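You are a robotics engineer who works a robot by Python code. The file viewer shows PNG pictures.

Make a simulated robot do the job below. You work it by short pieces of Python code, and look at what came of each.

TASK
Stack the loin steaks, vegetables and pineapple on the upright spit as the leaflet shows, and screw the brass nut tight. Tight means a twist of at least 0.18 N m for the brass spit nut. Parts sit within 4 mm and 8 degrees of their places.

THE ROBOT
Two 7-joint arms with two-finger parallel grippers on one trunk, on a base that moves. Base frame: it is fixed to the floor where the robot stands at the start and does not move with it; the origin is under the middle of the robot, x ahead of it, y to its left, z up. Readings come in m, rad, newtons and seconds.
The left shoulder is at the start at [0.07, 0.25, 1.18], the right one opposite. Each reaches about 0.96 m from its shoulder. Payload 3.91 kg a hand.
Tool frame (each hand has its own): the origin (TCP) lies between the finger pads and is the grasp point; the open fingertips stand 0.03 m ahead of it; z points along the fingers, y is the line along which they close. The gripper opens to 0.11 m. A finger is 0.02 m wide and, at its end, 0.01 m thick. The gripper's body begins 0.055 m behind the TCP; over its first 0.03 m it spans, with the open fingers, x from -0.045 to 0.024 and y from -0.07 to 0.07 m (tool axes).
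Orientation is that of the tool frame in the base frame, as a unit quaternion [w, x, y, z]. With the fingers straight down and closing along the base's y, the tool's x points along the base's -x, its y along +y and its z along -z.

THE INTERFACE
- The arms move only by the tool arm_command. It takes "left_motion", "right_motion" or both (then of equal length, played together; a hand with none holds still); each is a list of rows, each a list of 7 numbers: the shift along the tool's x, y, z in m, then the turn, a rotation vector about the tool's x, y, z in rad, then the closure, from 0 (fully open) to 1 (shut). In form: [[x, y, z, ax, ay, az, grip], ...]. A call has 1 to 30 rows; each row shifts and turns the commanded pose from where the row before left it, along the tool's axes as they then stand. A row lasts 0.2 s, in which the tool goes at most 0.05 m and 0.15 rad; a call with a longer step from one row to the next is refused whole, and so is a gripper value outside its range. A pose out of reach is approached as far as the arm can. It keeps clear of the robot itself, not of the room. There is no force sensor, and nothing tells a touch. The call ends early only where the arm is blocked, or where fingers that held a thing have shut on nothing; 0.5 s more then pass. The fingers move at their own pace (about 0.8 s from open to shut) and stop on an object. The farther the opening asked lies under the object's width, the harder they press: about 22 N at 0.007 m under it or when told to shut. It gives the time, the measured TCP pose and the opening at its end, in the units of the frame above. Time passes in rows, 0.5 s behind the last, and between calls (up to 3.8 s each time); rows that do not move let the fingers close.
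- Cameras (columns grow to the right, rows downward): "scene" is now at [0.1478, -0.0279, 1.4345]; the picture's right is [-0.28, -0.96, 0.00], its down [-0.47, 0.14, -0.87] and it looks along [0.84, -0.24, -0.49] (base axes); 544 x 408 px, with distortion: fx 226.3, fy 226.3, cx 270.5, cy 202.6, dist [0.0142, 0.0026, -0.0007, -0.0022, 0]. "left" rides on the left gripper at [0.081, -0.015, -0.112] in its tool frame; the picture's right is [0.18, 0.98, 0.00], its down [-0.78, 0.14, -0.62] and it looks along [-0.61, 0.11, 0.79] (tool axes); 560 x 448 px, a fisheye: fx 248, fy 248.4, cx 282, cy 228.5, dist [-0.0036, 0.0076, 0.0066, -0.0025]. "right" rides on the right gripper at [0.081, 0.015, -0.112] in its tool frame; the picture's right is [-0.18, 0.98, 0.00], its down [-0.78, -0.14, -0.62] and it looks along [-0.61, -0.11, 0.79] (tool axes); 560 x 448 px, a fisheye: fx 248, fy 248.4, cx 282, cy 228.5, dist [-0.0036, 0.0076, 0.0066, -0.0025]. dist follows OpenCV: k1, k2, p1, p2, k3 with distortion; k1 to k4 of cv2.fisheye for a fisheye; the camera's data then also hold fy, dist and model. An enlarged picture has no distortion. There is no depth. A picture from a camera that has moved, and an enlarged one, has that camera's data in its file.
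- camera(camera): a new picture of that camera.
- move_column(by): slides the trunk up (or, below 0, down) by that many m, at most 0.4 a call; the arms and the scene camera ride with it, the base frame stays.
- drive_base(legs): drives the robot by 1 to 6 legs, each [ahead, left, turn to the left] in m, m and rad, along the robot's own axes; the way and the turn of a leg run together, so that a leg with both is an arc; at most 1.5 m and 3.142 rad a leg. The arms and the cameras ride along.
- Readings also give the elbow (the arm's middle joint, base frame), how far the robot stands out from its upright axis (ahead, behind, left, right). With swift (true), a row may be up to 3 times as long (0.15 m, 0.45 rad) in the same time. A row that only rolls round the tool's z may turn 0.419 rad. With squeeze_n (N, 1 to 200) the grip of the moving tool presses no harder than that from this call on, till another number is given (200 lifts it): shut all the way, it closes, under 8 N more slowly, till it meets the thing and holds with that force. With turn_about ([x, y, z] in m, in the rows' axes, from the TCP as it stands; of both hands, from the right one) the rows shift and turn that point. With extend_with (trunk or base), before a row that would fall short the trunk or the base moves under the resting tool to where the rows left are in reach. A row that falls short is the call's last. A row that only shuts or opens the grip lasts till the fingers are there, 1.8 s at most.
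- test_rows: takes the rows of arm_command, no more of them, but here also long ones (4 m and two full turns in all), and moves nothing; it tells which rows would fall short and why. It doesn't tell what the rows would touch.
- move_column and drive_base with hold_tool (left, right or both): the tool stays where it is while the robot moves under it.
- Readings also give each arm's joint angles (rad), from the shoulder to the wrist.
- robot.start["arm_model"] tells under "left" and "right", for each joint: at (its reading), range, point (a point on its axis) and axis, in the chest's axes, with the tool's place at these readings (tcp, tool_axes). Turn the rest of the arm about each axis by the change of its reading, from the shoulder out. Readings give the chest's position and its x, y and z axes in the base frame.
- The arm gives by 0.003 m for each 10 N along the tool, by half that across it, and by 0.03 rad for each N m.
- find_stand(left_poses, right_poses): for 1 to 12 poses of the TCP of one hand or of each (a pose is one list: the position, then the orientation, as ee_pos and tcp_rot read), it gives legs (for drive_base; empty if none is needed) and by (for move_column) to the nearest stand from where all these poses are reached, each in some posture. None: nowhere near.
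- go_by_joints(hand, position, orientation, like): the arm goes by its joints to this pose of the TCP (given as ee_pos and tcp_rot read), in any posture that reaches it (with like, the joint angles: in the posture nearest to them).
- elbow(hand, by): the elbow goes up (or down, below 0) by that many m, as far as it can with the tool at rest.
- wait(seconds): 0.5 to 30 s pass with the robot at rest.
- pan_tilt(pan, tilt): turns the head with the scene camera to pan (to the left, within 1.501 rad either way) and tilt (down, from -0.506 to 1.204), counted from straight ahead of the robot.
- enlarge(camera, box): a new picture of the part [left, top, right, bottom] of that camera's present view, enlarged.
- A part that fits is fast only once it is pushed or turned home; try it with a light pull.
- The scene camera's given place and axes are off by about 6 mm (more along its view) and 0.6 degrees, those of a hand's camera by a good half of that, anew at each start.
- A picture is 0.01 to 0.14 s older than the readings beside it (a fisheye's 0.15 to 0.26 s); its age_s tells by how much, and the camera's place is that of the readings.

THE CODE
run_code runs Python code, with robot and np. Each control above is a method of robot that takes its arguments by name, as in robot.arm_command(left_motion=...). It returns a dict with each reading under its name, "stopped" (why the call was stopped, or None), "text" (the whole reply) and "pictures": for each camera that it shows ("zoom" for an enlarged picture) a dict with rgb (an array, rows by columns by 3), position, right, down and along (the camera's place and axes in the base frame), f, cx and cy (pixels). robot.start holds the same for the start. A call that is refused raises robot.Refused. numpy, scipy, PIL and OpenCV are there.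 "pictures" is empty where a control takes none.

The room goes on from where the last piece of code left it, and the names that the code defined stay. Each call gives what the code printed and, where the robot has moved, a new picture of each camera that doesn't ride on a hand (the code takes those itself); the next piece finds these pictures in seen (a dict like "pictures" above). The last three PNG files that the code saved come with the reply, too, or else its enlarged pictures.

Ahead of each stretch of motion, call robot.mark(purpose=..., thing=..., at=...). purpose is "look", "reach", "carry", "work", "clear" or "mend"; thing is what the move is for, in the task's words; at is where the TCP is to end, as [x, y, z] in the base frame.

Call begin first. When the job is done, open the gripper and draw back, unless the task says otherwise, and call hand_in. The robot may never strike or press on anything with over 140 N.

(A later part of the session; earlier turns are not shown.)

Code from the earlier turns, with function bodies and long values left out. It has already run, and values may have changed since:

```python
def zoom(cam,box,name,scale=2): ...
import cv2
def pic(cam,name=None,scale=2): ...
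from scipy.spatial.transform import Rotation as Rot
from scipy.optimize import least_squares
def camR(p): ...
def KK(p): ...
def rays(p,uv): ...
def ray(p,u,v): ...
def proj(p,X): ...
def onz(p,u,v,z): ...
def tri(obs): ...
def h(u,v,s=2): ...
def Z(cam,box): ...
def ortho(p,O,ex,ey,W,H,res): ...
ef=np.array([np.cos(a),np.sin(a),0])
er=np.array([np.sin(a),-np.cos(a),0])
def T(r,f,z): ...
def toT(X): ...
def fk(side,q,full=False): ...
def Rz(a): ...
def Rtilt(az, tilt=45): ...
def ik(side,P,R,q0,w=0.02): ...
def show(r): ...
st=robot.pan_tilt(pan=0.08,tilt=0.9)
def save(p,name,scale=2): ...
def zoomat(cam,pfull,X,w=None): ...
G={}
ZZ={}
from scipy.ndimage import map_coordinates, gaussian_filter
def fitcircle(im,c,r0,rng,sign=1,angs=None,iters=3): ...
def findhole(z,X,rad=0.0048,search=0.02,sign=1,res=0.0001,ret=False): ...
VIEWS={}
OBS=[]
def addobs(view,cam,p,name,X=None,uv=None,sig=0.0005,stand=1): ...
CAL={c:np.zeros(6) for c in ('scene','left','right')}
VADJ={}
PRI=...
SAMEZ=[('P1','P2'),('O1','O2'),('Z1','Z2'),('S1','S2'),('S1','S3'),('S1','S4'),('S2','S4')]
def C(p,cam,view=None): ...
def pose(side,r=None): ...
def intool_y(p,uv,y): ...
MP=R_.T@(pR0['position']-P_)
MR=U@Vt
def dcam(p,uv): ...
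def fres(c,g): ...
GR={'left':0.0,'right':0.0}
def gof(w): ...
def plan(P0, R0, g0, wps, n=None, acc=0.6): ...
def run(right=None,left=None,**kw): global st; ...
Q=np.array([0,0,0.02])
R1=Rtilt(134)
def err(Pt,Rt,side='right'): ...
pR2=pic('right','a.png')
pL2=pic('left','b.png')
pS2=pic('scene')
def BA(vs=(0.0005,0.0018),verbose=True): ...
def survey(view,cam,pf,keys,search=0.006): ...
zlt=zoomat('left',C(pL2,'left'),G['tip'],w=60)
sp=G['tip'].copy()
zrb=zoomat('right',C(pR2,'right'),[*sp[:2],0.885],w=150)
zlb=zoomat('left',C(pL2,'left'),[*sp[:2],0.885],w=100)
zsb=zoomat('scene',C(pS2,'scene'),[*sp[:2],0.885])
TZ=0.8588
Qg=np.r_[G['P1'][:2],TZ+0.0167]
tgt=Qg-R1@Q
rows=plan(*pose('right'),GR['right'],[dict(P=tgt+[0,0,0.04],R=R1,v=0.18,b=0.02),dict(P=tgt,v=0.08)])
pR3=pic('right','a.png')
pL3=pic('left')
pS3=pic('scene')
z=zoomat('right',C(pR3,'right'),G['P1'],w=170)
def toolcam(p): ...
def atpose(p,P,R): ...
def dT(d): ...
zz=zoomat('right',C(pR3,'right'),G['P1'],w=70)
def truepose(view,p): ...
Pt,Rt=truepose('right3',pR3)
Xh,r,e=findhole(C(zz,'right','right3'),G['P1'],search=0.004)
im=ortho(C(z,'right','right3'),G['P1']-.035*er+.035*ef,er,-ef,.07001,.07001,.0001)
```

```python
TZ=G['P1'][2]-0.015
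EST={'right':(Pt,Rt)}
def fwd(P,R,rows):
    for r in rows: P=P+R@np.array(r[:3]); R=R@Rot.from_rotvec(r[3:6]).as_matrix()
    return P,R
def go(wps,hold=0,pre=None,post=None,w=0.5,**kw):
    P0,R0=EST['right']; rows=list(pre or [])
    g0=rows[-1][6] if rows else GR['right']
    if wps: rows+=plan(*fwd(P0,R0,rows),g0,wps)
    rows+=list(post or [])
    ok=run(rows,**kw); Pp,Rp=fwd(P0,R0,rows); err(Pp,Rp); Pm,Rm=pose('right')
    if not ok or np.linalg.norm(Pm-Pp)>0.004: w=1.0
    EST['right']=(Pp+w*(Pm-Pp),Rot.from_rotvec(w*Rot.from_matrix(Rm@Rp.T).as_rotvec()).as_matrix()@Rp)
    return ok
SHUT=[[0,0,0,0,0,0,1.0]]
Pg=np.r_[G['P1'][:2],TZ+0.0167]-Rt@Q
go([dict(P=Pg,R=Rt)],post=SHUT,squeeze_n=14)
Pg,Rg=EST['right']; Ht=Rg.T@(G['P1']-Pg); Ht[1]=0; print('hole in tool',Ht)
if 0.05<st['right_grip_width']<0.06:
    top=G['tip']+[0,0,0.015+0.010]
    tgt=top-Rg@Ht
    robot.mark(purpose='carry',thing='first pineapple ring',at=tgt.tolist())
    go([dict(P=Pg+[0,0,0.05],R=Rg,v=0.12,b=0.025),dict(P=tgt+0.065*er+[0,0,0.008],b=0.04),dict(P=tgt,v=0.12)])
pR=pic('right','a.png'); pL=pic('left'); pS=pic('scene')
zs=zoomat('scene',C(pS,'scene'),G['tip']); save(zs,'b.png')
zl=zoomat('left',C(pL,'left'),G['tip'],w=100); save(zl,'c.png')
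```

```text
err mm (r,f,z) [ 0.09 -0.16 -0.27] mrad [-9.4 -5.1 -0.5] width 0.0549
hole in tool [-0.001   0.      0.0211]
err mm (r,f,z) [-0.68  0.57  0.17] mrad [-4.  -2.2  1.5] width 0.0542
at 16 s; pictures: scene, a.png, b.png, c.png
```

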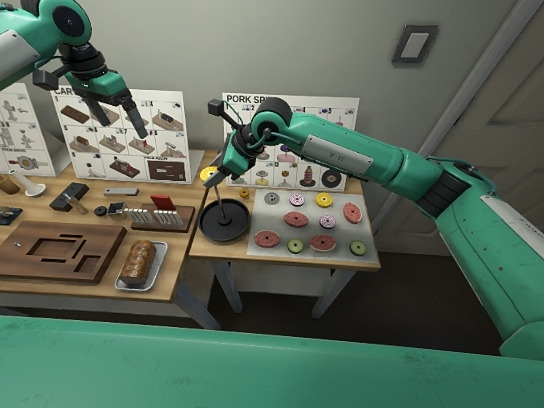

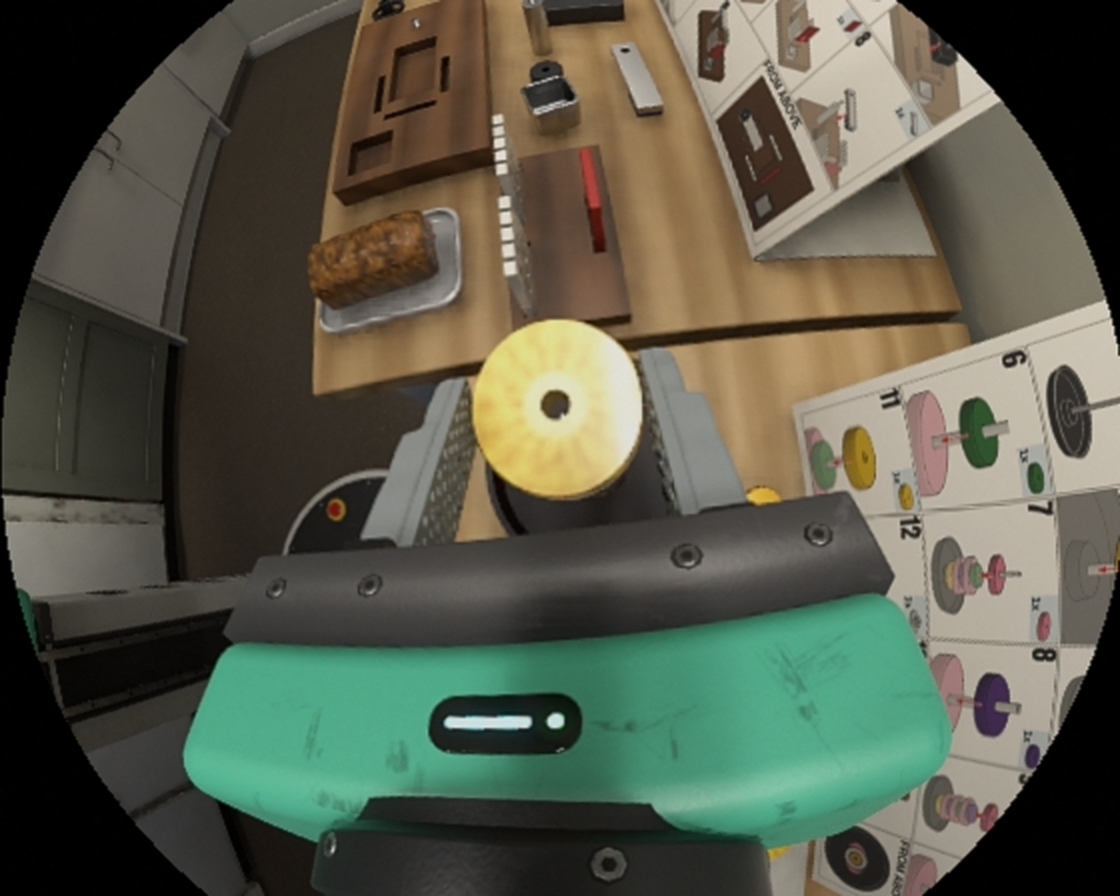

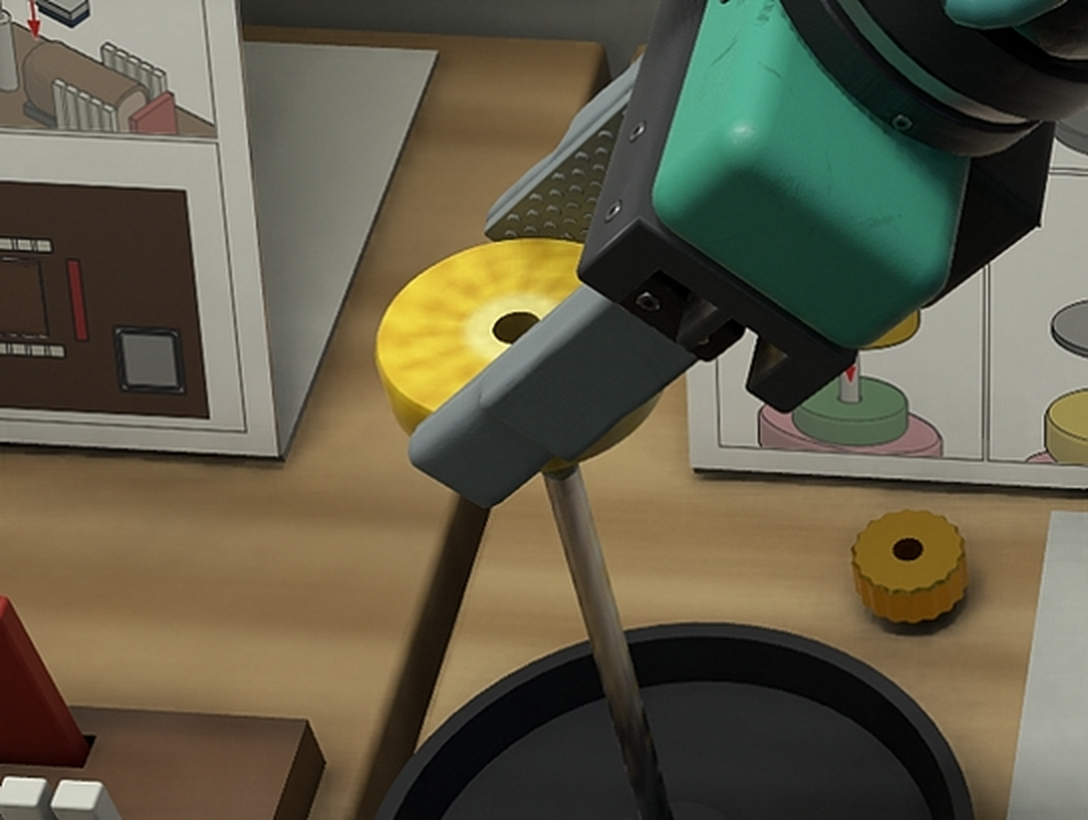

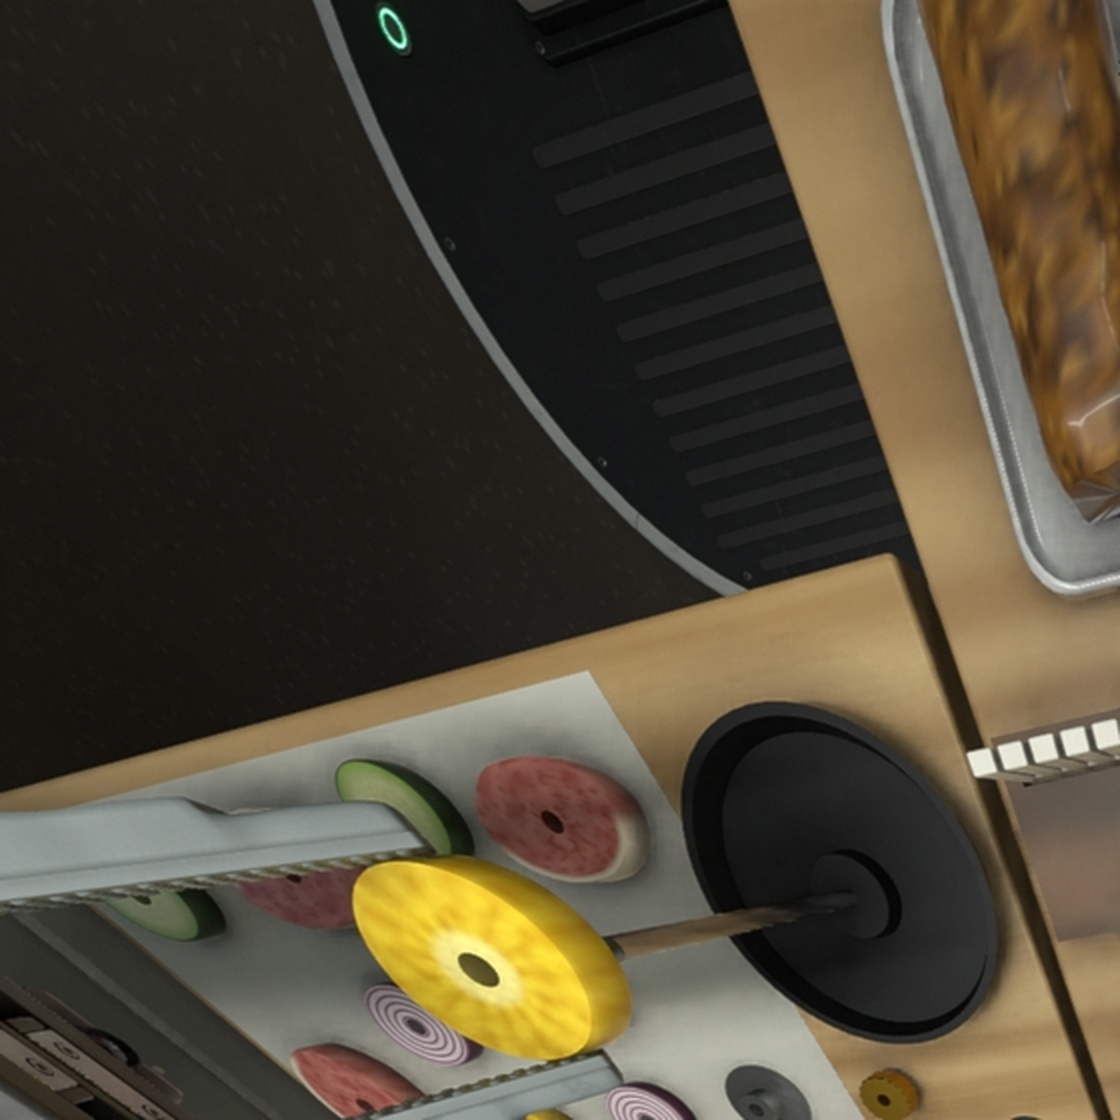

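```python
def zsq(cam,pf,X,w):
    u,v=proj(C(pf,cam),X)[0]; H,W=pf['rgb'].shape[:2]
    l=np.clip(u-w/2,0,W-w); t=np.clip(v-w/2,0,H-w)
    return C(Z(cam,[l,t,l+w,t+w]),cam)
def rodoff(z,z0,z1):
    tip=G['tip']; d=tip-z['position']; d[2]=0; d/=np.linalg.norm(d); lat=np.array([d[1],-d[0],0])
    res=0.0001; im=ortho(z,tip-0.012*lat+[0,0,z0],lat,np.array([0,0,-1.]),0.02401,z0-z1,res)
    g=gaussian_filter(im.astype(float),(6,1.5,0)); e=np.sqrt((np.gradient(g,axis=1)**2).sum(2)); e=np.sqrt(e).mean(0)
    cs=np.arange(85,156,0.25); sc=np.interp(cs-40,np.arange(len(e)),e)*np.interp(cs+40,np.arange(len(e)),e)
    c=cs[sc.argmax()]; im=im.copy(); im[::4,int(round(c-40))]=(0,255,255); im[::4,int(round(c+40))]=(0,255,255)
    return (c*res-0.012),lat,im
def tile(im,s=300): return cv2.resize(im,(s,s))
def shiftcam(z,d): q=dict(z); q['position']=z['position']+d; return q
def align(th,rad=0.005,zr=(-0.022,-0.052),useref=False):
    global pR,pL,pS,zs,zl,zr_
    pR=pic('right'); pL=pic('left'); pS=pic('scene')
    P,R=EST['right']; X=P+R@Ht; tiles=[]; obs=[]; A=[];b=[]
    for cam,pf,w in (('scene',pS,70),('left',pL,66)):
        z=zsq(cam,pf,G['tip']+[0,0,-0.008],w)
        o,lat,im=rodoff(z,*zr); z=shiftcam(z,-o*lat)
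        Xh,r,e,im2=findhole(z,X,rad=rad,search=0.005,ret=True)
        print(cam,'rod',round(o*1e3,2),'hole lat',round((Xh-G['tip'])@lat*1e3,2),'r',round(r*1e3,2),round(e*1e3,3))
        obs.append((z,*proj(z,Xh)[0])); tiles+=[tile(im),tile(im2)]; A.append(lat[:2]); b.append((Xh-G['tip'])@lat)
        if cam=='scene': zs=z
        else: zl=z
    Xt,e=tri(obs); off=np.linalg.solve(A,b); Xt[:2]=G['tip'][:2]+off
    print('hole-tip',dT(Xt-G['tip']),e,'expected',dT(X-G['tip']))
    zr_=atpose(zsq('right',pR,X,110),P,R)
    Xh,r,e,im=findhole(zr_,X,rad=rad,search=0.003,ret=True,res=0.00004); print('right cam hole-exp',dT(Xh-X),round(r*1e3,3),round(e*1e3,3))
    save(np.vstack([np.hstack(tiles),np.hstack([tile(im,600),tile(ortho(zr_,X-.045*er+.045*ef,er,-ef,.09,.09,.00015),600)])]),'al.png',1)
    return Xt
Xt=align(0.015)
```

```text
scene rod 0.4 hole lat -1.01 r 4.62 0.066
left rod -0.7 hole lat 1.94 r 4.81 0.099
hole-tip [-0.27 -1.94 25.55] [0.0003, 0.0003] expected [-0.32  0.24 25.07]
right cam hole-exp [-0.43 -0.12  0.  ] 4.784 0.068
at 16 s; pictures: al.png
```

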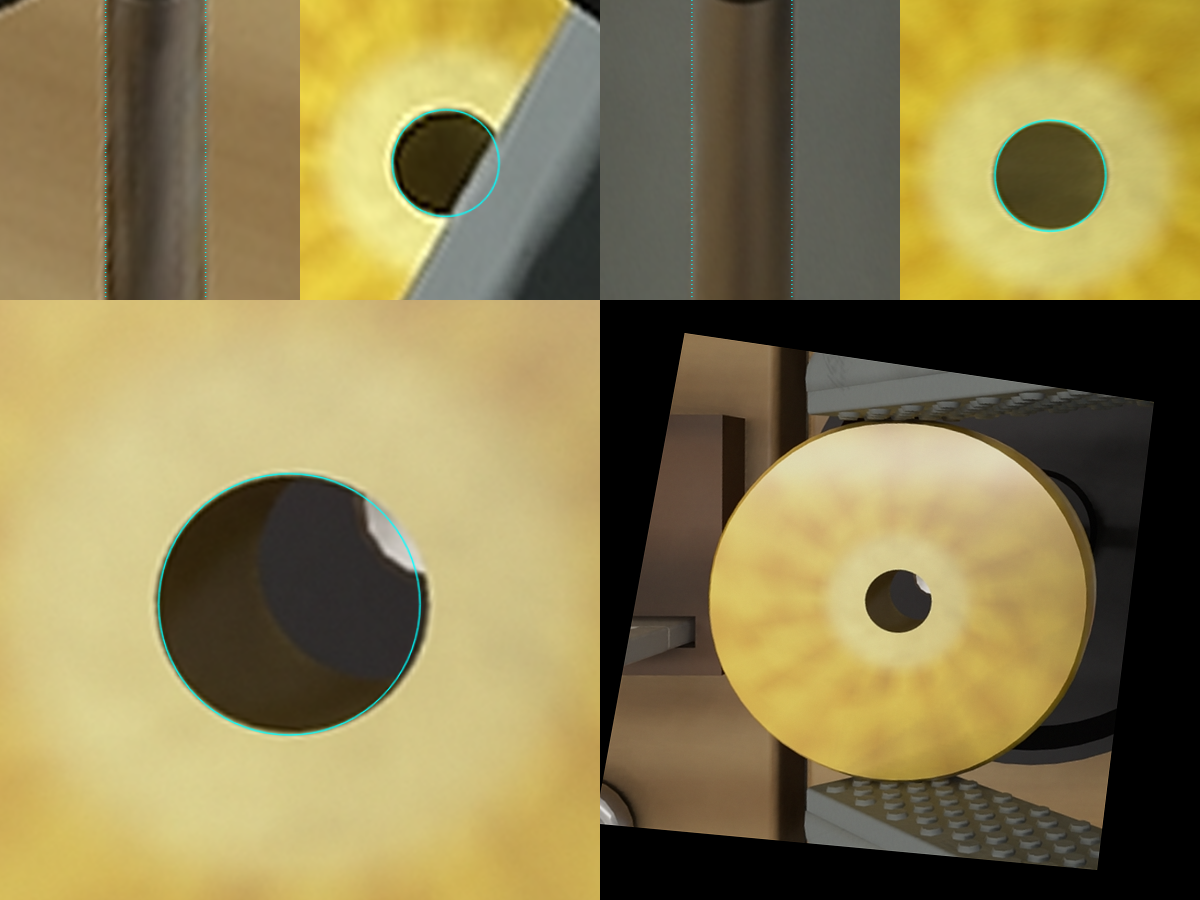

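```python
P,R=EST['right']; d=G['tip']-Xt; d[2]=0
Pb=P+d+[0,0,(TZ+0.020+0.015+0.001)-Xt[2]]
robot.mark(purpose='carry',thing='first pineapple ring',at=Pb.tolist())
go([dict(P=P+d+[0,0,-0.004],R=R,v=0.02,b=0.001),dict(P=P+d+[0,0,-0.016],v=0.025),dict(P=P+d+[0,0,-0.04],v=0.05)])
def inhand(name='al.png',w=130):
    global pR,zr_
    pR=pic('right'); P,R=EST['right']; X=P+R@Ht
    zr_=atpose(zsq('right',pR,X,w),P,R)
    a=ortho(zr_,X-.012*er+.012*ef,er,-ef,.02401,.02401,.00004); b=ortho(zr_,X-.045*er+.045*ef,er,-ef,.09001,.09001,.00015)
    pL=pic('left'); zl=zsq('left',pL,X,66); c=ortho(zl,X-.012*er+.012*ef,er,-ef,.02401,.02401,.00004)
    pS=pic('scene'); zs=zsq('scene',pS,X,70)
    save(np.vstack([np.hstack([a,b]),np.hstack([c,tile(zs['rgb'],600)])]),name,1)
inhand()
```

```text
err mm (r,f,z) [ 0.25 -2.48  0.09] mrad [-2.7 -1.4 -1. ] width 0.0542
at 17 s; pictures: scene, al.png
```

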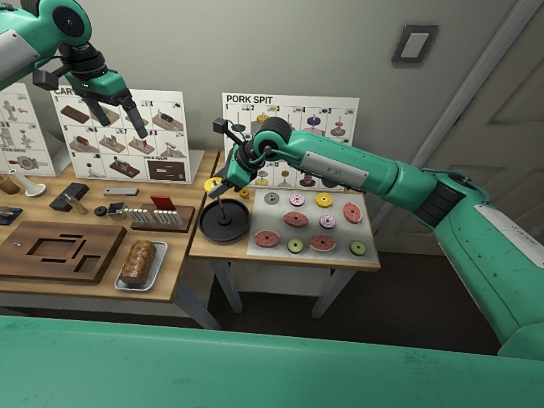

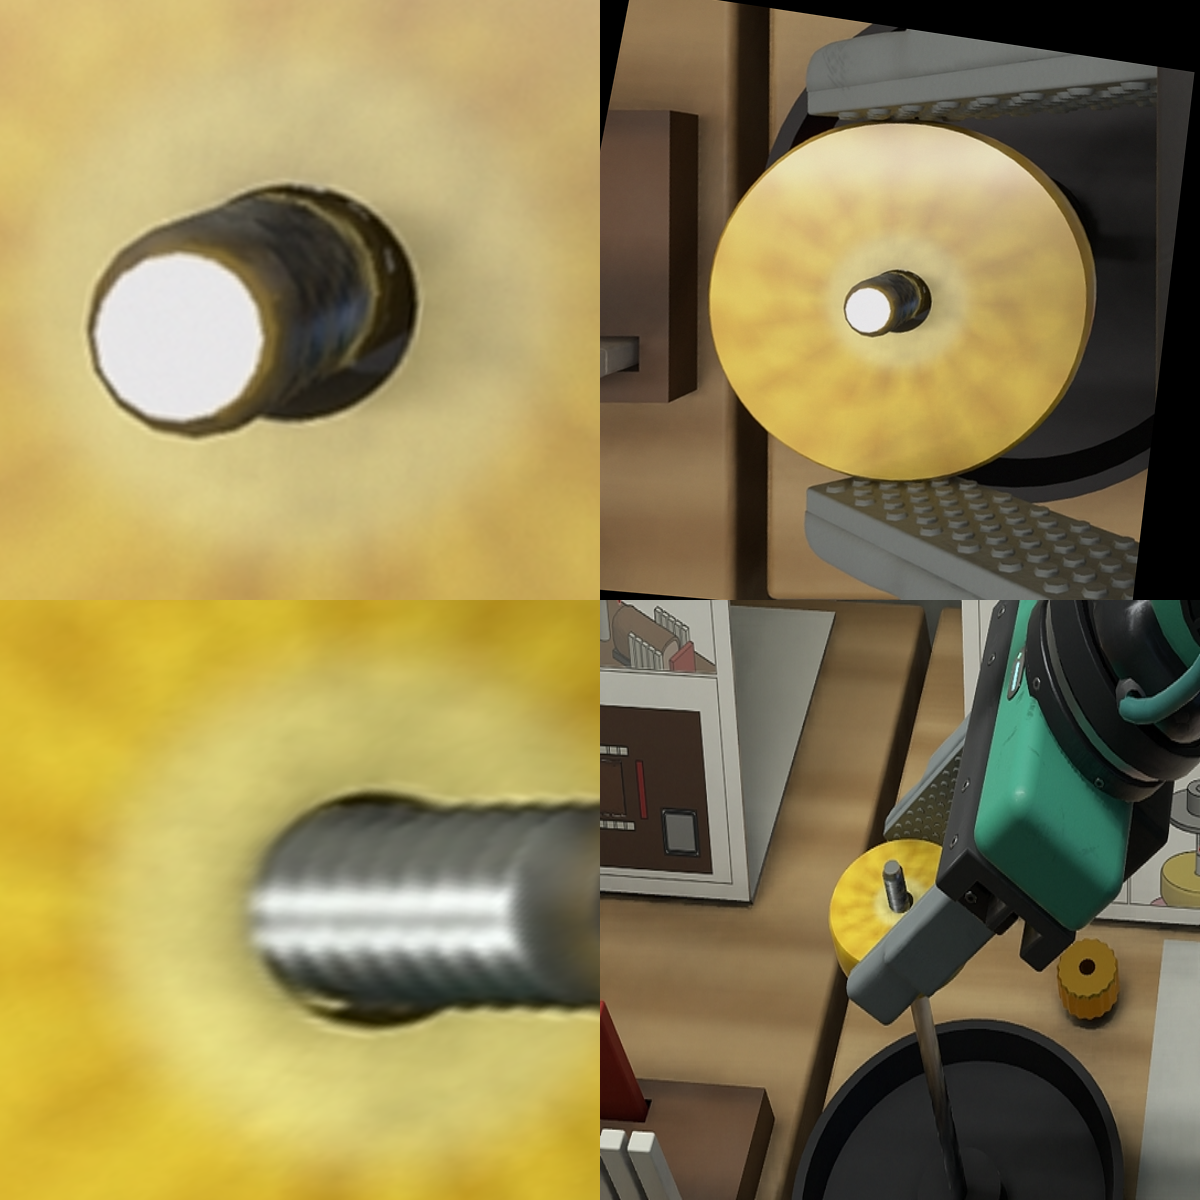

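```python
def picpose(p):
    U,_,Vt=np.linalg.svd(camR(p)); R=U@Vt@MR.T; return p['position']-R@MP,R
for nm,(P,R) in (('reading',pose('right')),('pic',picpose(pR)),('est',EST['right'])):
    print(nm,dT(P+R@Ht-G['tip']),dT(Rot.from_matrix(R@R1.T).as_rotvec()))
def refcheck(keys=('N','S1'),zr=(-0.06,-0.09)):
    pL=pic('left'); pS=pic('scene')
    for cam,pf in (('scene',pS),('left',pL)):
        for k in keys:
            z=zsq(cam,pf,G[k],66); Xh,r,e=findhole(z,G[k],rad=0.0044 if k=='N' else 0.005,search=0.004); print(cam,k,dT(Xh-G[k]),round(r*1e3,2))
        z=zsq(cam,pf,G['tip']+[0,0,np.mean(zr)],66); print(cam,'rod',round(rodoff(z,*zr)[0]*1e3,2),dT(rodoff(z,*zr)[1])/1e3)
refcheck()
P,R=EST['right']; print('camera rel. spit',dT(P+R@toolcam(pR)['position']-G['tip']))
pS=pic('scene'); z=zsq('scene',pS,G['tip']+[0,0,0.07],110); im=z['rgb'].copy()
uv=proj(z,[G['tip'],G['tip']+[0,0,0.15]]); cv2.line(im,tuple(uv[0].astype(int).tolist()),tuple(uv[1].astype(int).tolist()),(255,0,0),1); save(im,'a.png')
print(st['text'])
```

```text
reading [  0.22  -0.33 -14.86] [-0.51 -5.22 -3.32]
pic [  0.95   1.88 -16.63] [ 1.1  -5.34 -4.03]
est [  0.08   0.92 -14.9 ] [ 0.84 -4.51 -2.84]
scene N [0.04 0.38 0.  ] 4.36
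scene S1 [0.06 0.25 0.  ] 4.93
scene rod 0.1 [0.9187 0.3949 0.    ]
left N [-0.26  0.9   0.  ] 4.35
left S1 [-0.15  0.86  0.  ] 4.8
left rod -0.8 [ 0.0013 -1.      0.    ]
camera rel. spit [ 35.3   17.93 134.09]
clock: 17.5
left_ee_pos: [0.647, 0.1848, 1.1608]
left_tcp_rot: [-0.002, -0.208, 0.978, -0.002]
left_grip_width: 0.1099
left_joint angles: [1.588, 1.047, -1.346, 1.639, 1.595, -1.81, 0.258]
left_elbow: [0.2955, 0.1018, 1.266]
right_ee_pos: [0.7553, -0.0427, 1.0482]
right_tcp_rot: [-0.35, 0.363, 0.851, 0.149]
right_grip_width: 0.0542
right_joint angles: [1.182, 0.237, -1.299, 1.719, -1.777, 1.021, -0.216]
right_elbow: [1.031, -0.46, 1.1129]
right joints allow a turn about the tool's z of: [3.491, -2.793]
trunk travel left (down, up): [-0.693, 0.247]
robot x, y, heading: [0.4862, -0.5215, 0.752]
stands out: [0.655, 0.29, 0.666, 0.391]
chest position: [0.491, -0.5161, 1.2566]
chest axes: [[0.7268, 0.6869, -0.0041], [-0.6869, 0.7268, -0.0016], [0.0019, 0.004, 1.0]]
head pan, tilt: [0.079, 0.901]
at 17 s; pictures: a.png
```

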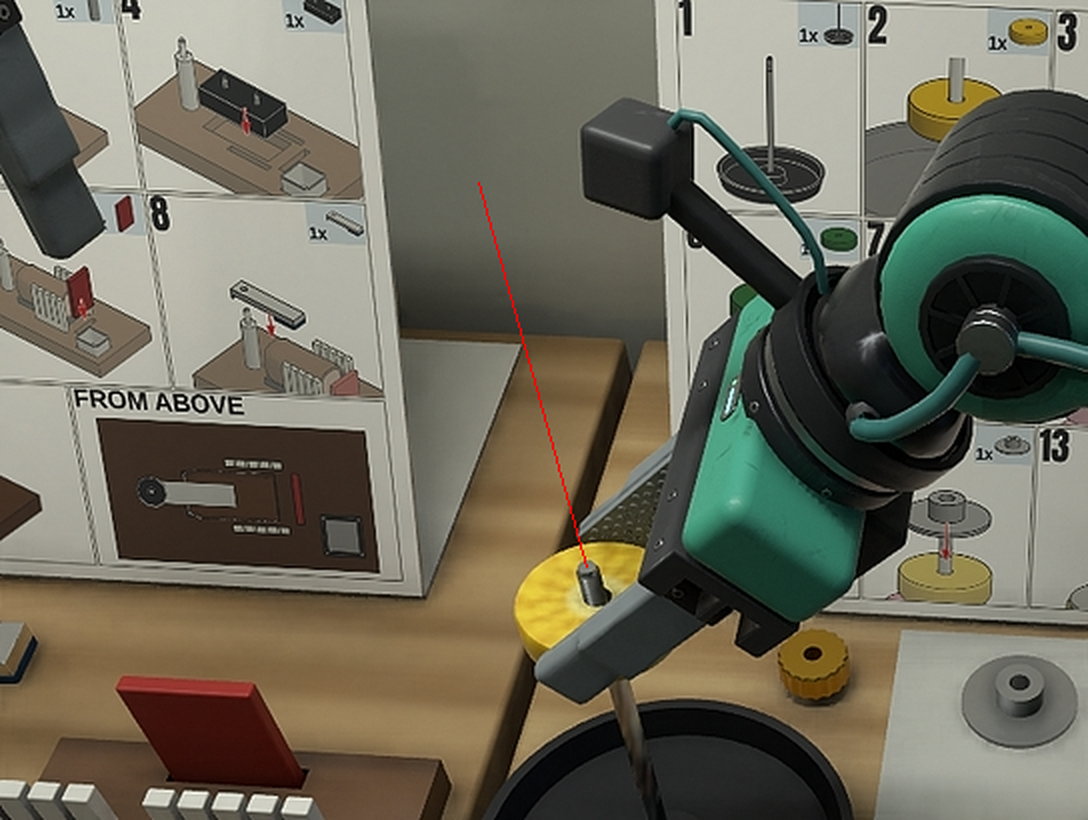

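```python
def go(wps,pre=None,post=None,w=0.3,**kw):
    P0,R0=EST['right']; rows=list(pre or [])
    g0=rows[-1][6] if rows else GR['right']
    if wps: rows+=plan(*fwd(P0,R0,rows),g0,wps)
    rows+=list(post or [])
    ok=run(rows,**kw); Pp,Rp=fwd(P0,R0,rows); Pm,Rm=pose('right'); P2,R2=picpose(pic('right'))
    dP=(Pm+P2)/2-Pp; dR=(Rot.from_matrix(Rm@Rp.T).as_rotvec()+Rot.from_matrix(R2@Rp.T).as_rotvec())/2
    print(len(rows),'rows; err',dT(Pm-Pp),dT(P2-Pp),'mrad',dT(dR),'width',st['right_grip_width'])
    if not ok or np.linalg.norm(dP)>0.004: w=1.0
    EST['right']=(Pp+w*dP,Rot.from_rotvec(w*dR).as_matrix()@Rp)
    return ok
P,R=EST['right']; d=-0.0007*er+0.0001*ef
go([dict(P=P+d+[0,0,-0.01],R=R,v=0.08,b=0.002),dict(P=P+d+[0,0,-0.128],v=0.12),dict(P=P+d+[0,0,-0.140],v=0.04)])
inhand(); refcheck(zr=(-0.03,-0.06))
```

```text
8 rows; err [-0.15 -2.35  1.14] [ 0.47 -1.25 -1.05] mrad [ 0.16 -0.97 -0.67] width 0.0542
scene N [-4.37  3.75  0.  ] 4.33
scene S1 [0.13 0.12 0.  ] 4.94
scene rod 0.1 [0.9186 0.3953 0.    ]
left N [0.21 0.86 0.  ] 4.34
left S1 [ 3.05 -3.15  0.  ] 5.16
left rod -0.7 [ 0.0015 -1.      0.    ]
at 19 s; pictures: scene, al.png
```

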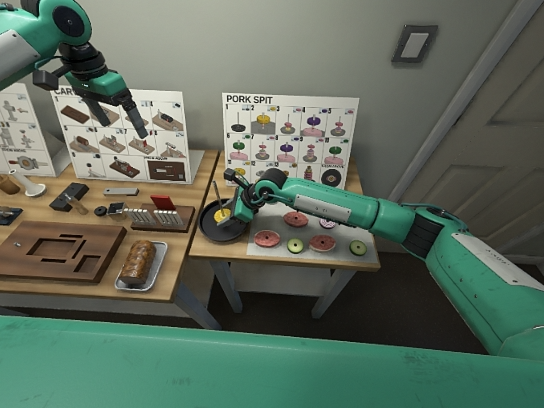

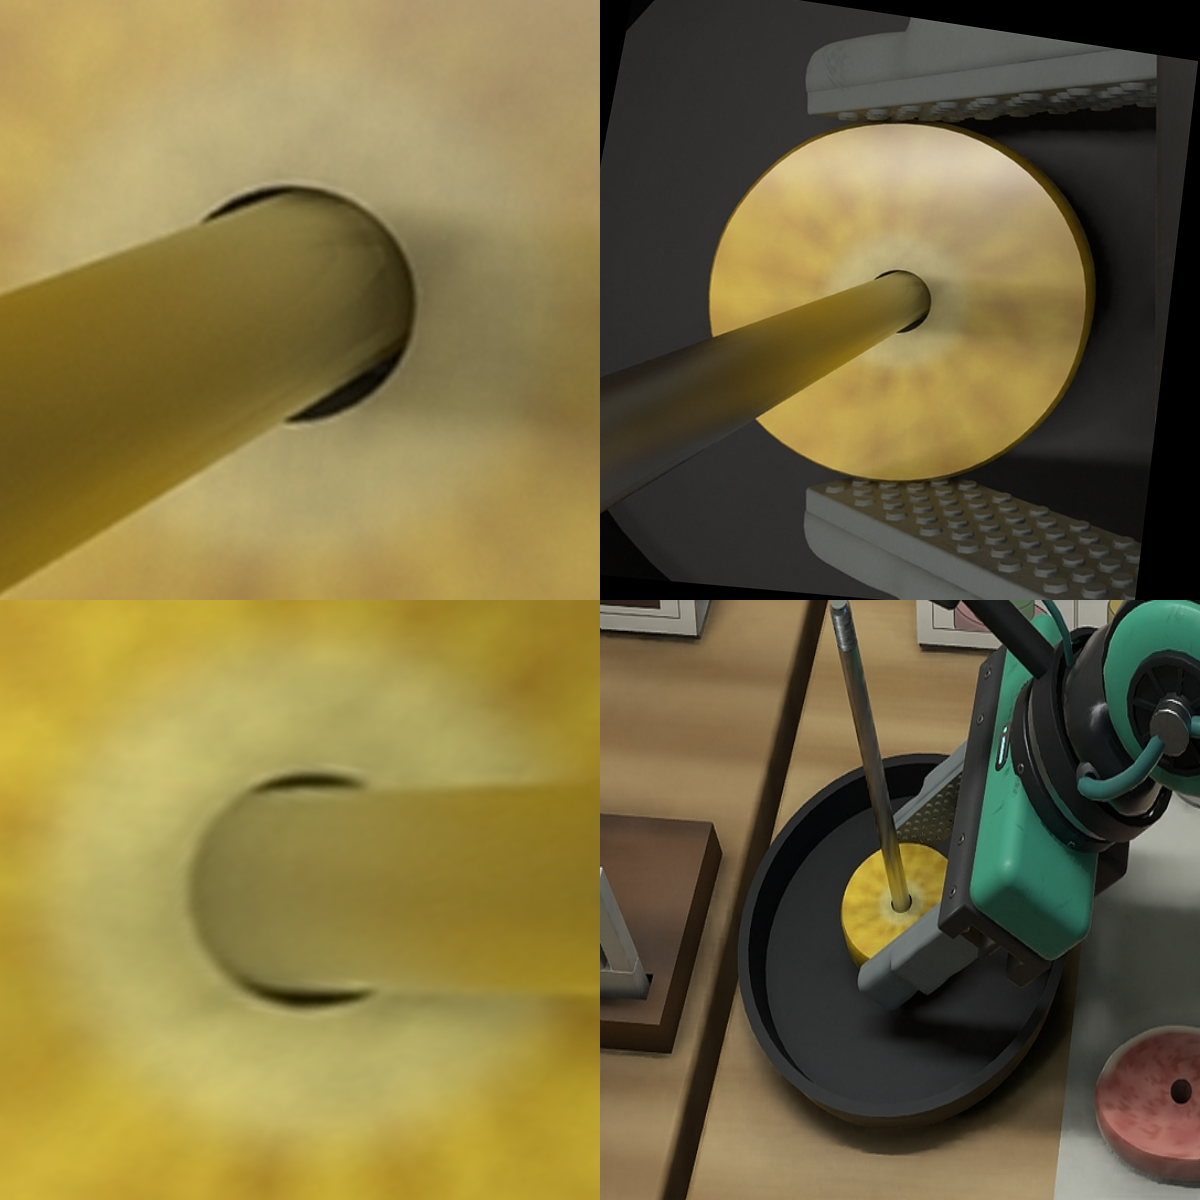

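```python
def top_img(z,X,half=0.05,res=0.0002): return ortho(z,X-half*er+half*ef,er,-ef,2*half+1e-6,2*half+1e-6,res)
def fitell(im,a0,res=0.0002,ab=(0.039,0.0265),rng=10,c=None):
    g=gaussian_filter(im.astype(float),(1.2,1.2,0)); n=im.shape[0]/2; x=np.array([*(c or (n,n)),ab[0]/res,ab[1]/res,np.radians(a0)])
    t=np.linspace(0,2*np.pi,120,endpoint=False)
    for it in range(3):
        ca,sa=np.cos(x[4]),np.sin(x[4]); M=np.array([[ca,-sa],[-sa,-ca]])
        p=x[:2]+np.stack([x[2]*np.cos(t),x[3]*np.sin(t)],1)@M; nn=np.stack([x[3]*np.cos(t),x[2]*np.sin(t)],1)@M; nn/=np.linalg.norm(nn,axis=1,keepdims=True)
        s=np.arange(-rng,rng,.5); q=p[:,None]+s[None,:,None]*nn[:,None]
        v=np.stack([map_coordinates(g[...,k],[q[...,1],q[...,0]],order=1) for k in range(3)],-1)
        e=np.linalg.norm(np.gradient(v,axis=1),axis=2); pts=q[np.arange(len(t)),e.argmax(1)]
        def f(x):
            ca,sa=np.cos(x[4]),np.sin(x[4]); l=(pts-x[:2])@np.array([[ca,-sa],[-sa,-ca]]).T
            return (np.hypot(l[:,0]/x[2],l[:,1]/x[3])-1)*np.hypot(*l.T)
        x=least_squares(f,x,loss='soft_l1',f_scale=3).x
    o=im.copy(); cv2.ellipse(o,((x[0],x[1]),(2*x[2],2*x[3]),-np.degrees(x[4])),(0,255,255),1,cv2.LINE_AA)
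    return (x[0]-n)*res*1e3,-(x[1]-n)*res*1e3,x[2]*res*1e3,x[3]*res*1e3,np.degrees(x[4]),o
def hp(im): g=im[...,1].astype(float); return gaussian_filter(g,2)-gaussian_filter(g,10)
def polar(im,c,r0=45,r1=95):
    t=np.radians(np.arange(0,360,0.5)); r=np.arange(r0,r1,1.)
    v=map_coordinates(hp(im),[c[1]-np.outer(np.sin(t),r),c[0]+np.outer(np.cos(t),r)],order=1); return (v-v.mean())/v.std()
def relrot(pa,pb):
    cc=np.fft.ifft(np.fft.fft(pa,axis=0)*np.conj(np.fft.fft(pb,axis=0)),axis=0).real.sum(1)/pa.size; k=cc.argmax(); return ((k*0.5+180)%360-180),round(cc[k],2)
rowsI=[]; REF=None
for cam in ('right','scene'):
    tl=[]
    for k,a0 in (('S2',-9),('S1',3),('S3',9),('S4',98)):
        im=top_img(C(ZZ[cam,k],cam,cam+'1'),G[k]); f=fitell(im,a0); pl=polar(im,(250,250))
        if REF is None: REF=pl
        print(cam,k,np.round(f[:5],1),relrot(pl,REF)); tl.append(f[5])
    rowsI.append(np.hstack(tl))
save(np.vstack(rowsI),'a.png',0.8)
```

```text
right S2 [ 0.2 -0.  38.5 26.3 -9.2] (np.float64(0.0), np.float64(1.0))
right S1 [ 0.4 -0.5 38.7 26.1  1.3] (np.float64(10.0), np.float64(0.95))
right S3 [-0.3 -0.1 38.6 26.2  8.3] (np.float64(-162.0), np.float64(0.96))
right S4 [-0.1 -0.4 38.7 26.4 97.4] (np.float64(-71.0), np.float64(0.98))
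scene S2 [ 0.1 -0.1 38.8 26.1 -9.4] (np.float64(0.0), np.float64(0.98))
scene S1 [ 0.1  0.  38.8 26.2  0.7] (np.float64(10.0), np.float64(0.99))
scene S3 [-0.4  0.  38.9 26.1  7.9] (np.float64(-162.0), np.float64(0.98))
scene S4 [ -0.2  -0.2  38.6  26.5 100.1] (np.float64(-71.0), np.float64(0.98))
at 19 s; pictures: a.png
```

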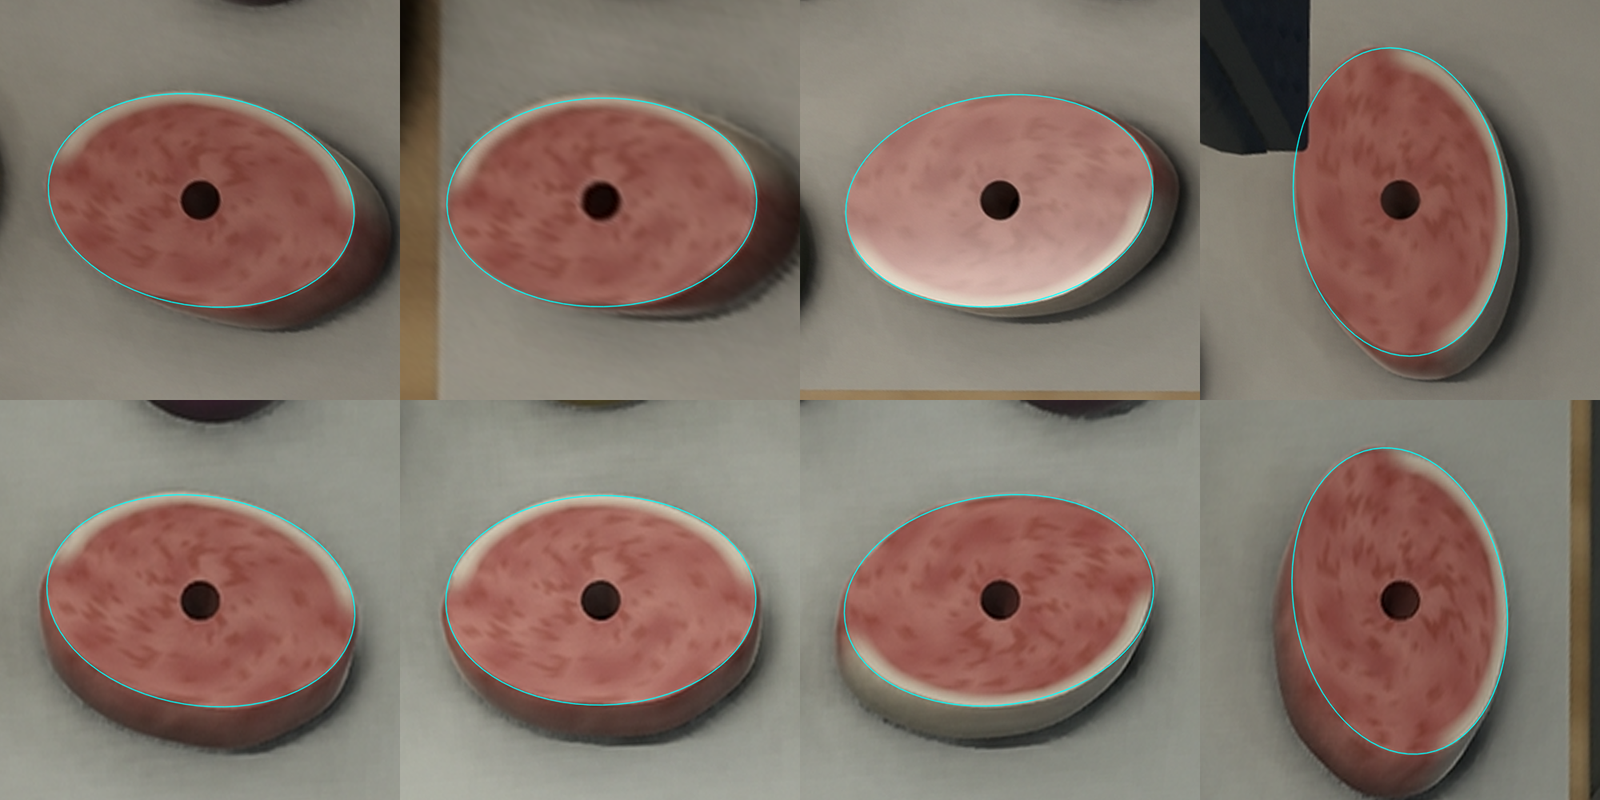

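```python
TH={'P':0.015,'S':0.016,'O':0.011,'Z':0.012,'W':0.015,'N':0.020}; WD={'P':0.058,'S':0.055,'O':0.052,'Z':0.048}
AZ={'S1':134.7,'S2':124.7,'S3':142.7,'S4':53.7}
NAME={'S1':'first loin steak','S2':'second loin steak','S3':'third loin steak','S4':'fourth loin steak','O2':'first onion slice','O1':'second onion slice','Z1':'first courgette slice','Z2':'second courgette slice','P1':'first pineapple ring','P2':'second pineapple ring','W':'top plate','N':'brass spit nut'}
def release_and_reach(prev,k,az):
    P,R=EST['right']; Rn=Rtilt(az)
    gopen=gof(max(WD[prev[0]],WD[k[0]])+0.011); gn=gof(WD[k[0]]+0.011)
    Pg=np.r_[G[k][:2],TZ+0.0165]-Rn@Q; Ph=Pg+[0,0,0.04]
    back=P+0.05*er+[0,0,0.04 if P[2]<TZ+0.09 else 0.02]
    robot.mark(purpose='clear',thing=NAME[prev],at=back.tolist())
    go([],pre=[[0,0,0,0,0,0,gopen]])
    robot.mark(purpose='reach',thing=NAME[k],at=Pg.tolist())
    go([dict(P=back,R=R,v=0.14,b=0.025),dict(P=Ph+[0,0,0.02],R=Rn,g=gn,b=0.02),dict(P=Ph,v=0.12)])
    return look_part(k)
def look_part(k):
    global pR,zr_
    pR=pic('right','a.png',1.5); P,R=EST['right']
    zr_=atpose(zsq('right',pR,G[k],120),P,R)
    Xh,r,e,im=findhole(zr_,G[k],rad=0.005,search=0.006,ret=True)
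    print(k,'seen-map',dT(Xh-G[k]),'r',round(r*1e3,3),'e',round(e*1e3,3),'depth err mm',round((4.97e-3/r-1)*(zr_['position'][2]-G[k][2])*1e3,1))
    if k[0]=='S':
        im=top_img(zr_,Xh); a,c=relrot(polar(im,(250,250)),REF); print('angle',a-9.3,c)
    return Xh
Xh=release_and_reach('P1','S1',AZ['S1'])
pL=pic('left'); pS=pic('scene'); save(zsq('scene',pS,G['tip']-[0,0,.12],80),'b.png',1.5)
```

```text
1 rows; err [-0.2  -1.67  0.93] [-0.19  0.1  -1.71] mrad [-0.65 -3.17 -1.27] width 0.0694
7 rows; err [ 1.08  1.52 -2.17] [ 0.49  2.18 -2.32] mrad [ 3.21 -0.04 -3.02] width 0.0662
Traceback (most recent call last):
  File "code26", line 24, in <module>
    Xh=release_and_reach('P1','S1',AZ['S1'])
  File "code26", line 14, in release_and_reach
    return look_part(k)
  File "code26", line 17, in look_part
    pR=pic('right','a.png',1.5); P,R=EST['right']
  File "code4", line 7, in pic
    im=Image.fromarray(p['rgb']); im=im.resize((im.width*scale,im.height*scale),Image.LANCZOS); im.save(name)
                                     ~~~~~~~~~^^^^^^^^^^^^^^^^^^^^^^^^^^^^^^^^^^^^^^^^^^^^^^^^
TypeError: 'float' object cannot be interpreted as an integer
at 22 s; pictures: scene
```

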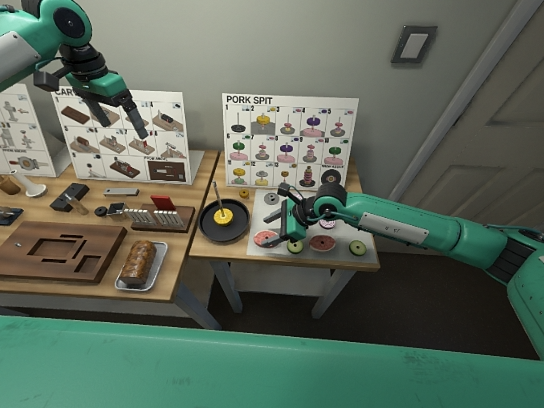

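```python
def pic(cam,name=None,scale=2):
    p=robot.camera(camera=cam)['pictures'][cam]
    if name: save(p,name,scale)
    return p
Xh=look_part('S1')
def resect(keys,search=0.006):
    pf=pic('right'); P,R=EST['right']; ob=[]
    for k in keys:
        z=atpose(zsq('right',pf,G[k],70),P,R); rad=0.0044 if k=='N' else (0.0048 if k=='W' else 0.00497)
        X,r,e=findhole(z,G[k],rad=rad,search=search)
        if e<0.00012 and abs(r-rad)<0.0003: d=R.T@(X-z['position']); ob.append((k,d/np.linalg.norm(d),np.linalg.norm(d)*rad/r))
    cp=toolcam(pf)['position']
    def f(x):
        Rn=Rot.from_rotvec(x[3:]).as_matrix()@R; o=P+x[:3]+Rn@cp; res=[x[:3]/0.0015,x[3:]/0.003]
        for k,d,dist in ob:
            v=G[k]-o; res.append((v/np.linalg.norm(v)-Rn@d)/0.0012)
            if k[0] in 'SPZ': res.append([(np.linalg.norm(v)-dist)/0.0012])
        return np.concatenate(res)
    s=least_squares(f,np.zeros(6),x_scale=1e-3); print('resect',[o[0] for o in ob],dT(s.x[:3]),dT(s.x[3:]),round(2*s.cost,1))
    return P+s.x[:3],Rot.from_rotvec(s.x[3:]).as_matrix()@R
rs=resect(['S1','N','W'])
print(st['chest position'],st['chest axes'])
pL=pic('left'); pS=pic('scene'); save(zsq('scene',pS,G['tip']-[0,0,.12],80),'b.png',1.5)
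```

```text
S1 seen-map [-0.77 -0.57  0.  ] r 4.974 e 0.001 depth err mm -0.1
angle 1.1999999999999993 0.98
resect ['S1', 'N', 'W'] [ 0.75  0.49 -0.11] [ 0.44  0.27 -1.64] 1.0
[0.4921, -0.5169, 1.2589] [[0.7268, 0.6869, -0.004], [-0.6869, 0.7268, -0.0011], [0.0021, 0.0035, 1.0]]
at 22 s; pictures: a.png, b.png
```

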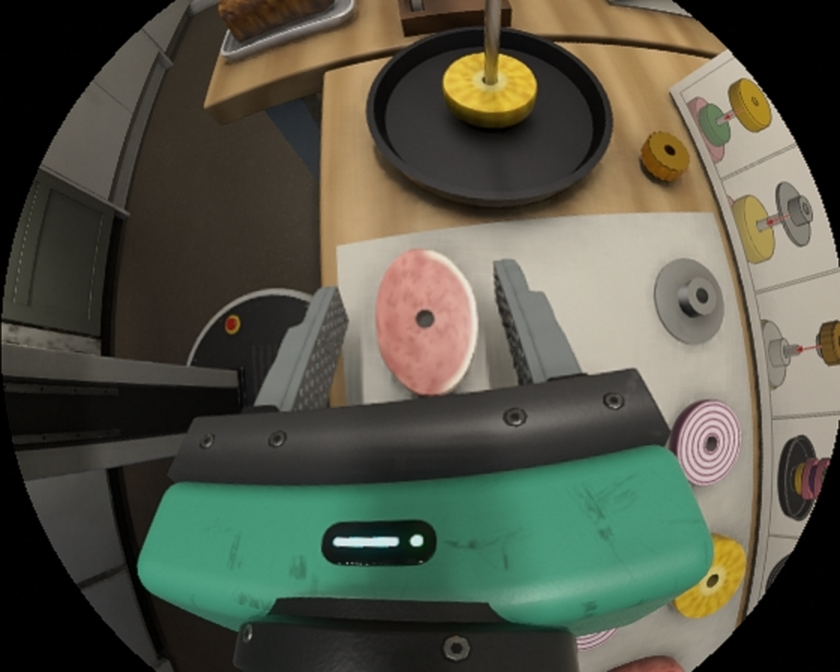

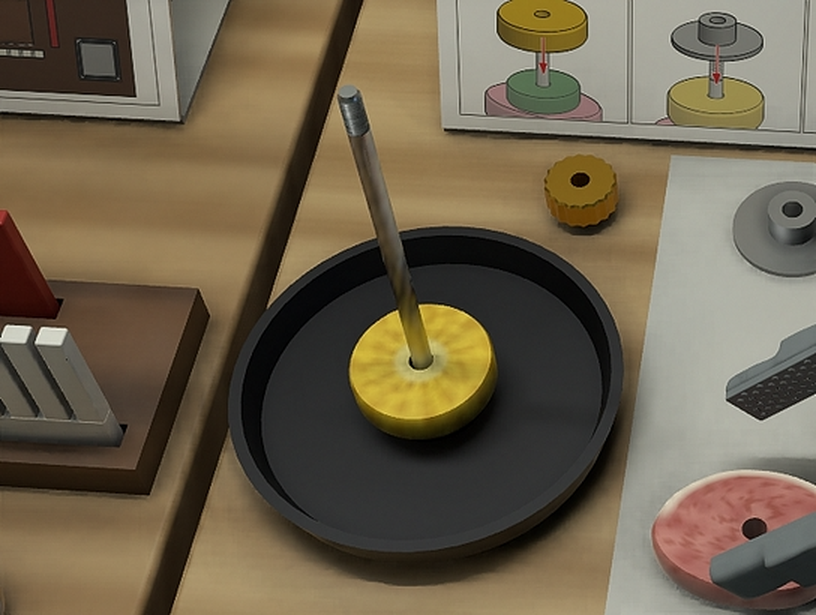

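```python
def pick_and_carry(k,az,azp=134,sq=13):
    global Ht
    Rn=Rtilt(az); Rp=Rtilt(azp); Pg=np.r_[G[k][:2],TZ+0.0165]-Rn@Q
    P,R=EST['right']
    robot.mark(purpose='reach',thing=NAME[k],at=Pg.tolist())
    if not go([dict(P=Pg+[0,0,0.02],R=Rn,v=0.1,b=0.005),dict(P=Pg,v=0.06)],post=SHUT,squeeze_n=sq,w=0.15): return
    if abs(st['right_grip_width']-WD[k[0]]+0.003)>0.004: print('odd width'); return
    Pg,Rg=EST['right']; Ht=Rg.T@(G[k]-Pg); Ht[1]=0; print('Ht',Ht)
    Rp=Rz(np.radians(azp-az))@Rg
    tgt=G['tip']+[0,0,TH[k[0]]+0.010]-Rp@Ht
    robot.mark(purpose='carry',thing=NAME[k],at=tgt.tolist())
    dirn=Pg-tgt; dirn[2]=0; dirn/=np.linalg.norm(dirn)
    if not go([dict(P=Pg+[0,0,0.05],R=Rg,v=0.13,b=0.025),dict(P=tgt+0.075*dirn+[0,0,0.008],R=Rp,b=0.04),dict(P=tgt,v=0.13)]): return
    return align(TH[k[0]],zr=(-0.03,-0.06))
EST['right']=rs
Xt=pick_and_carry('S1',AZ['S1'])
def steakangle():
    P,R=EST['right']; X=P+R@Ht
    Xh,r,e=findhole(zr_,X,rad=0.005,search=0.003); im=top_img(zr_,Xh); a,c=relrot(polar(im,(250,250)),REF)
    Xl,r,e=findhole(zl,X,rad=0.005,search=0.005); im=top_img(zl,Xl); a2,c2=relrot(polar(im,(250,250)),REF)
    print('steak angle',a-9.3,c,'left cam',a2-9.3,c2)
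steakangle()
```

```text
5 rows; err [-0.75  0.92  1.03] [-1.13  1.56 -0.23] mrad [ 0.76 -0.94  6.45] width 0.0513
Ht [-0.0004  0.      0.0203]
10 rows; err [-0.84 -0.33  1.44] [-1.73 -0.7   1.24] mrad [ 2.93  3.48 -0.21] width 0.0508
scene rod 0.4 hole lat -2.31 r 4.63 0.054
left rod -0.7 hole lat 1.84 r 4.83 0.074
hole-tip [-1.72 -1.85 27.77] [0.0002, 0.0002] expected [-0.4  -0.14 26.42]
right cam hole-exp [-0.3  -0.56  0.  ] 4.848 0.086
steak angle 0.1999999999999993 0.89 left cam 0.1999999999999993 0.91
at 27 s; pictures: scene, al.png
```

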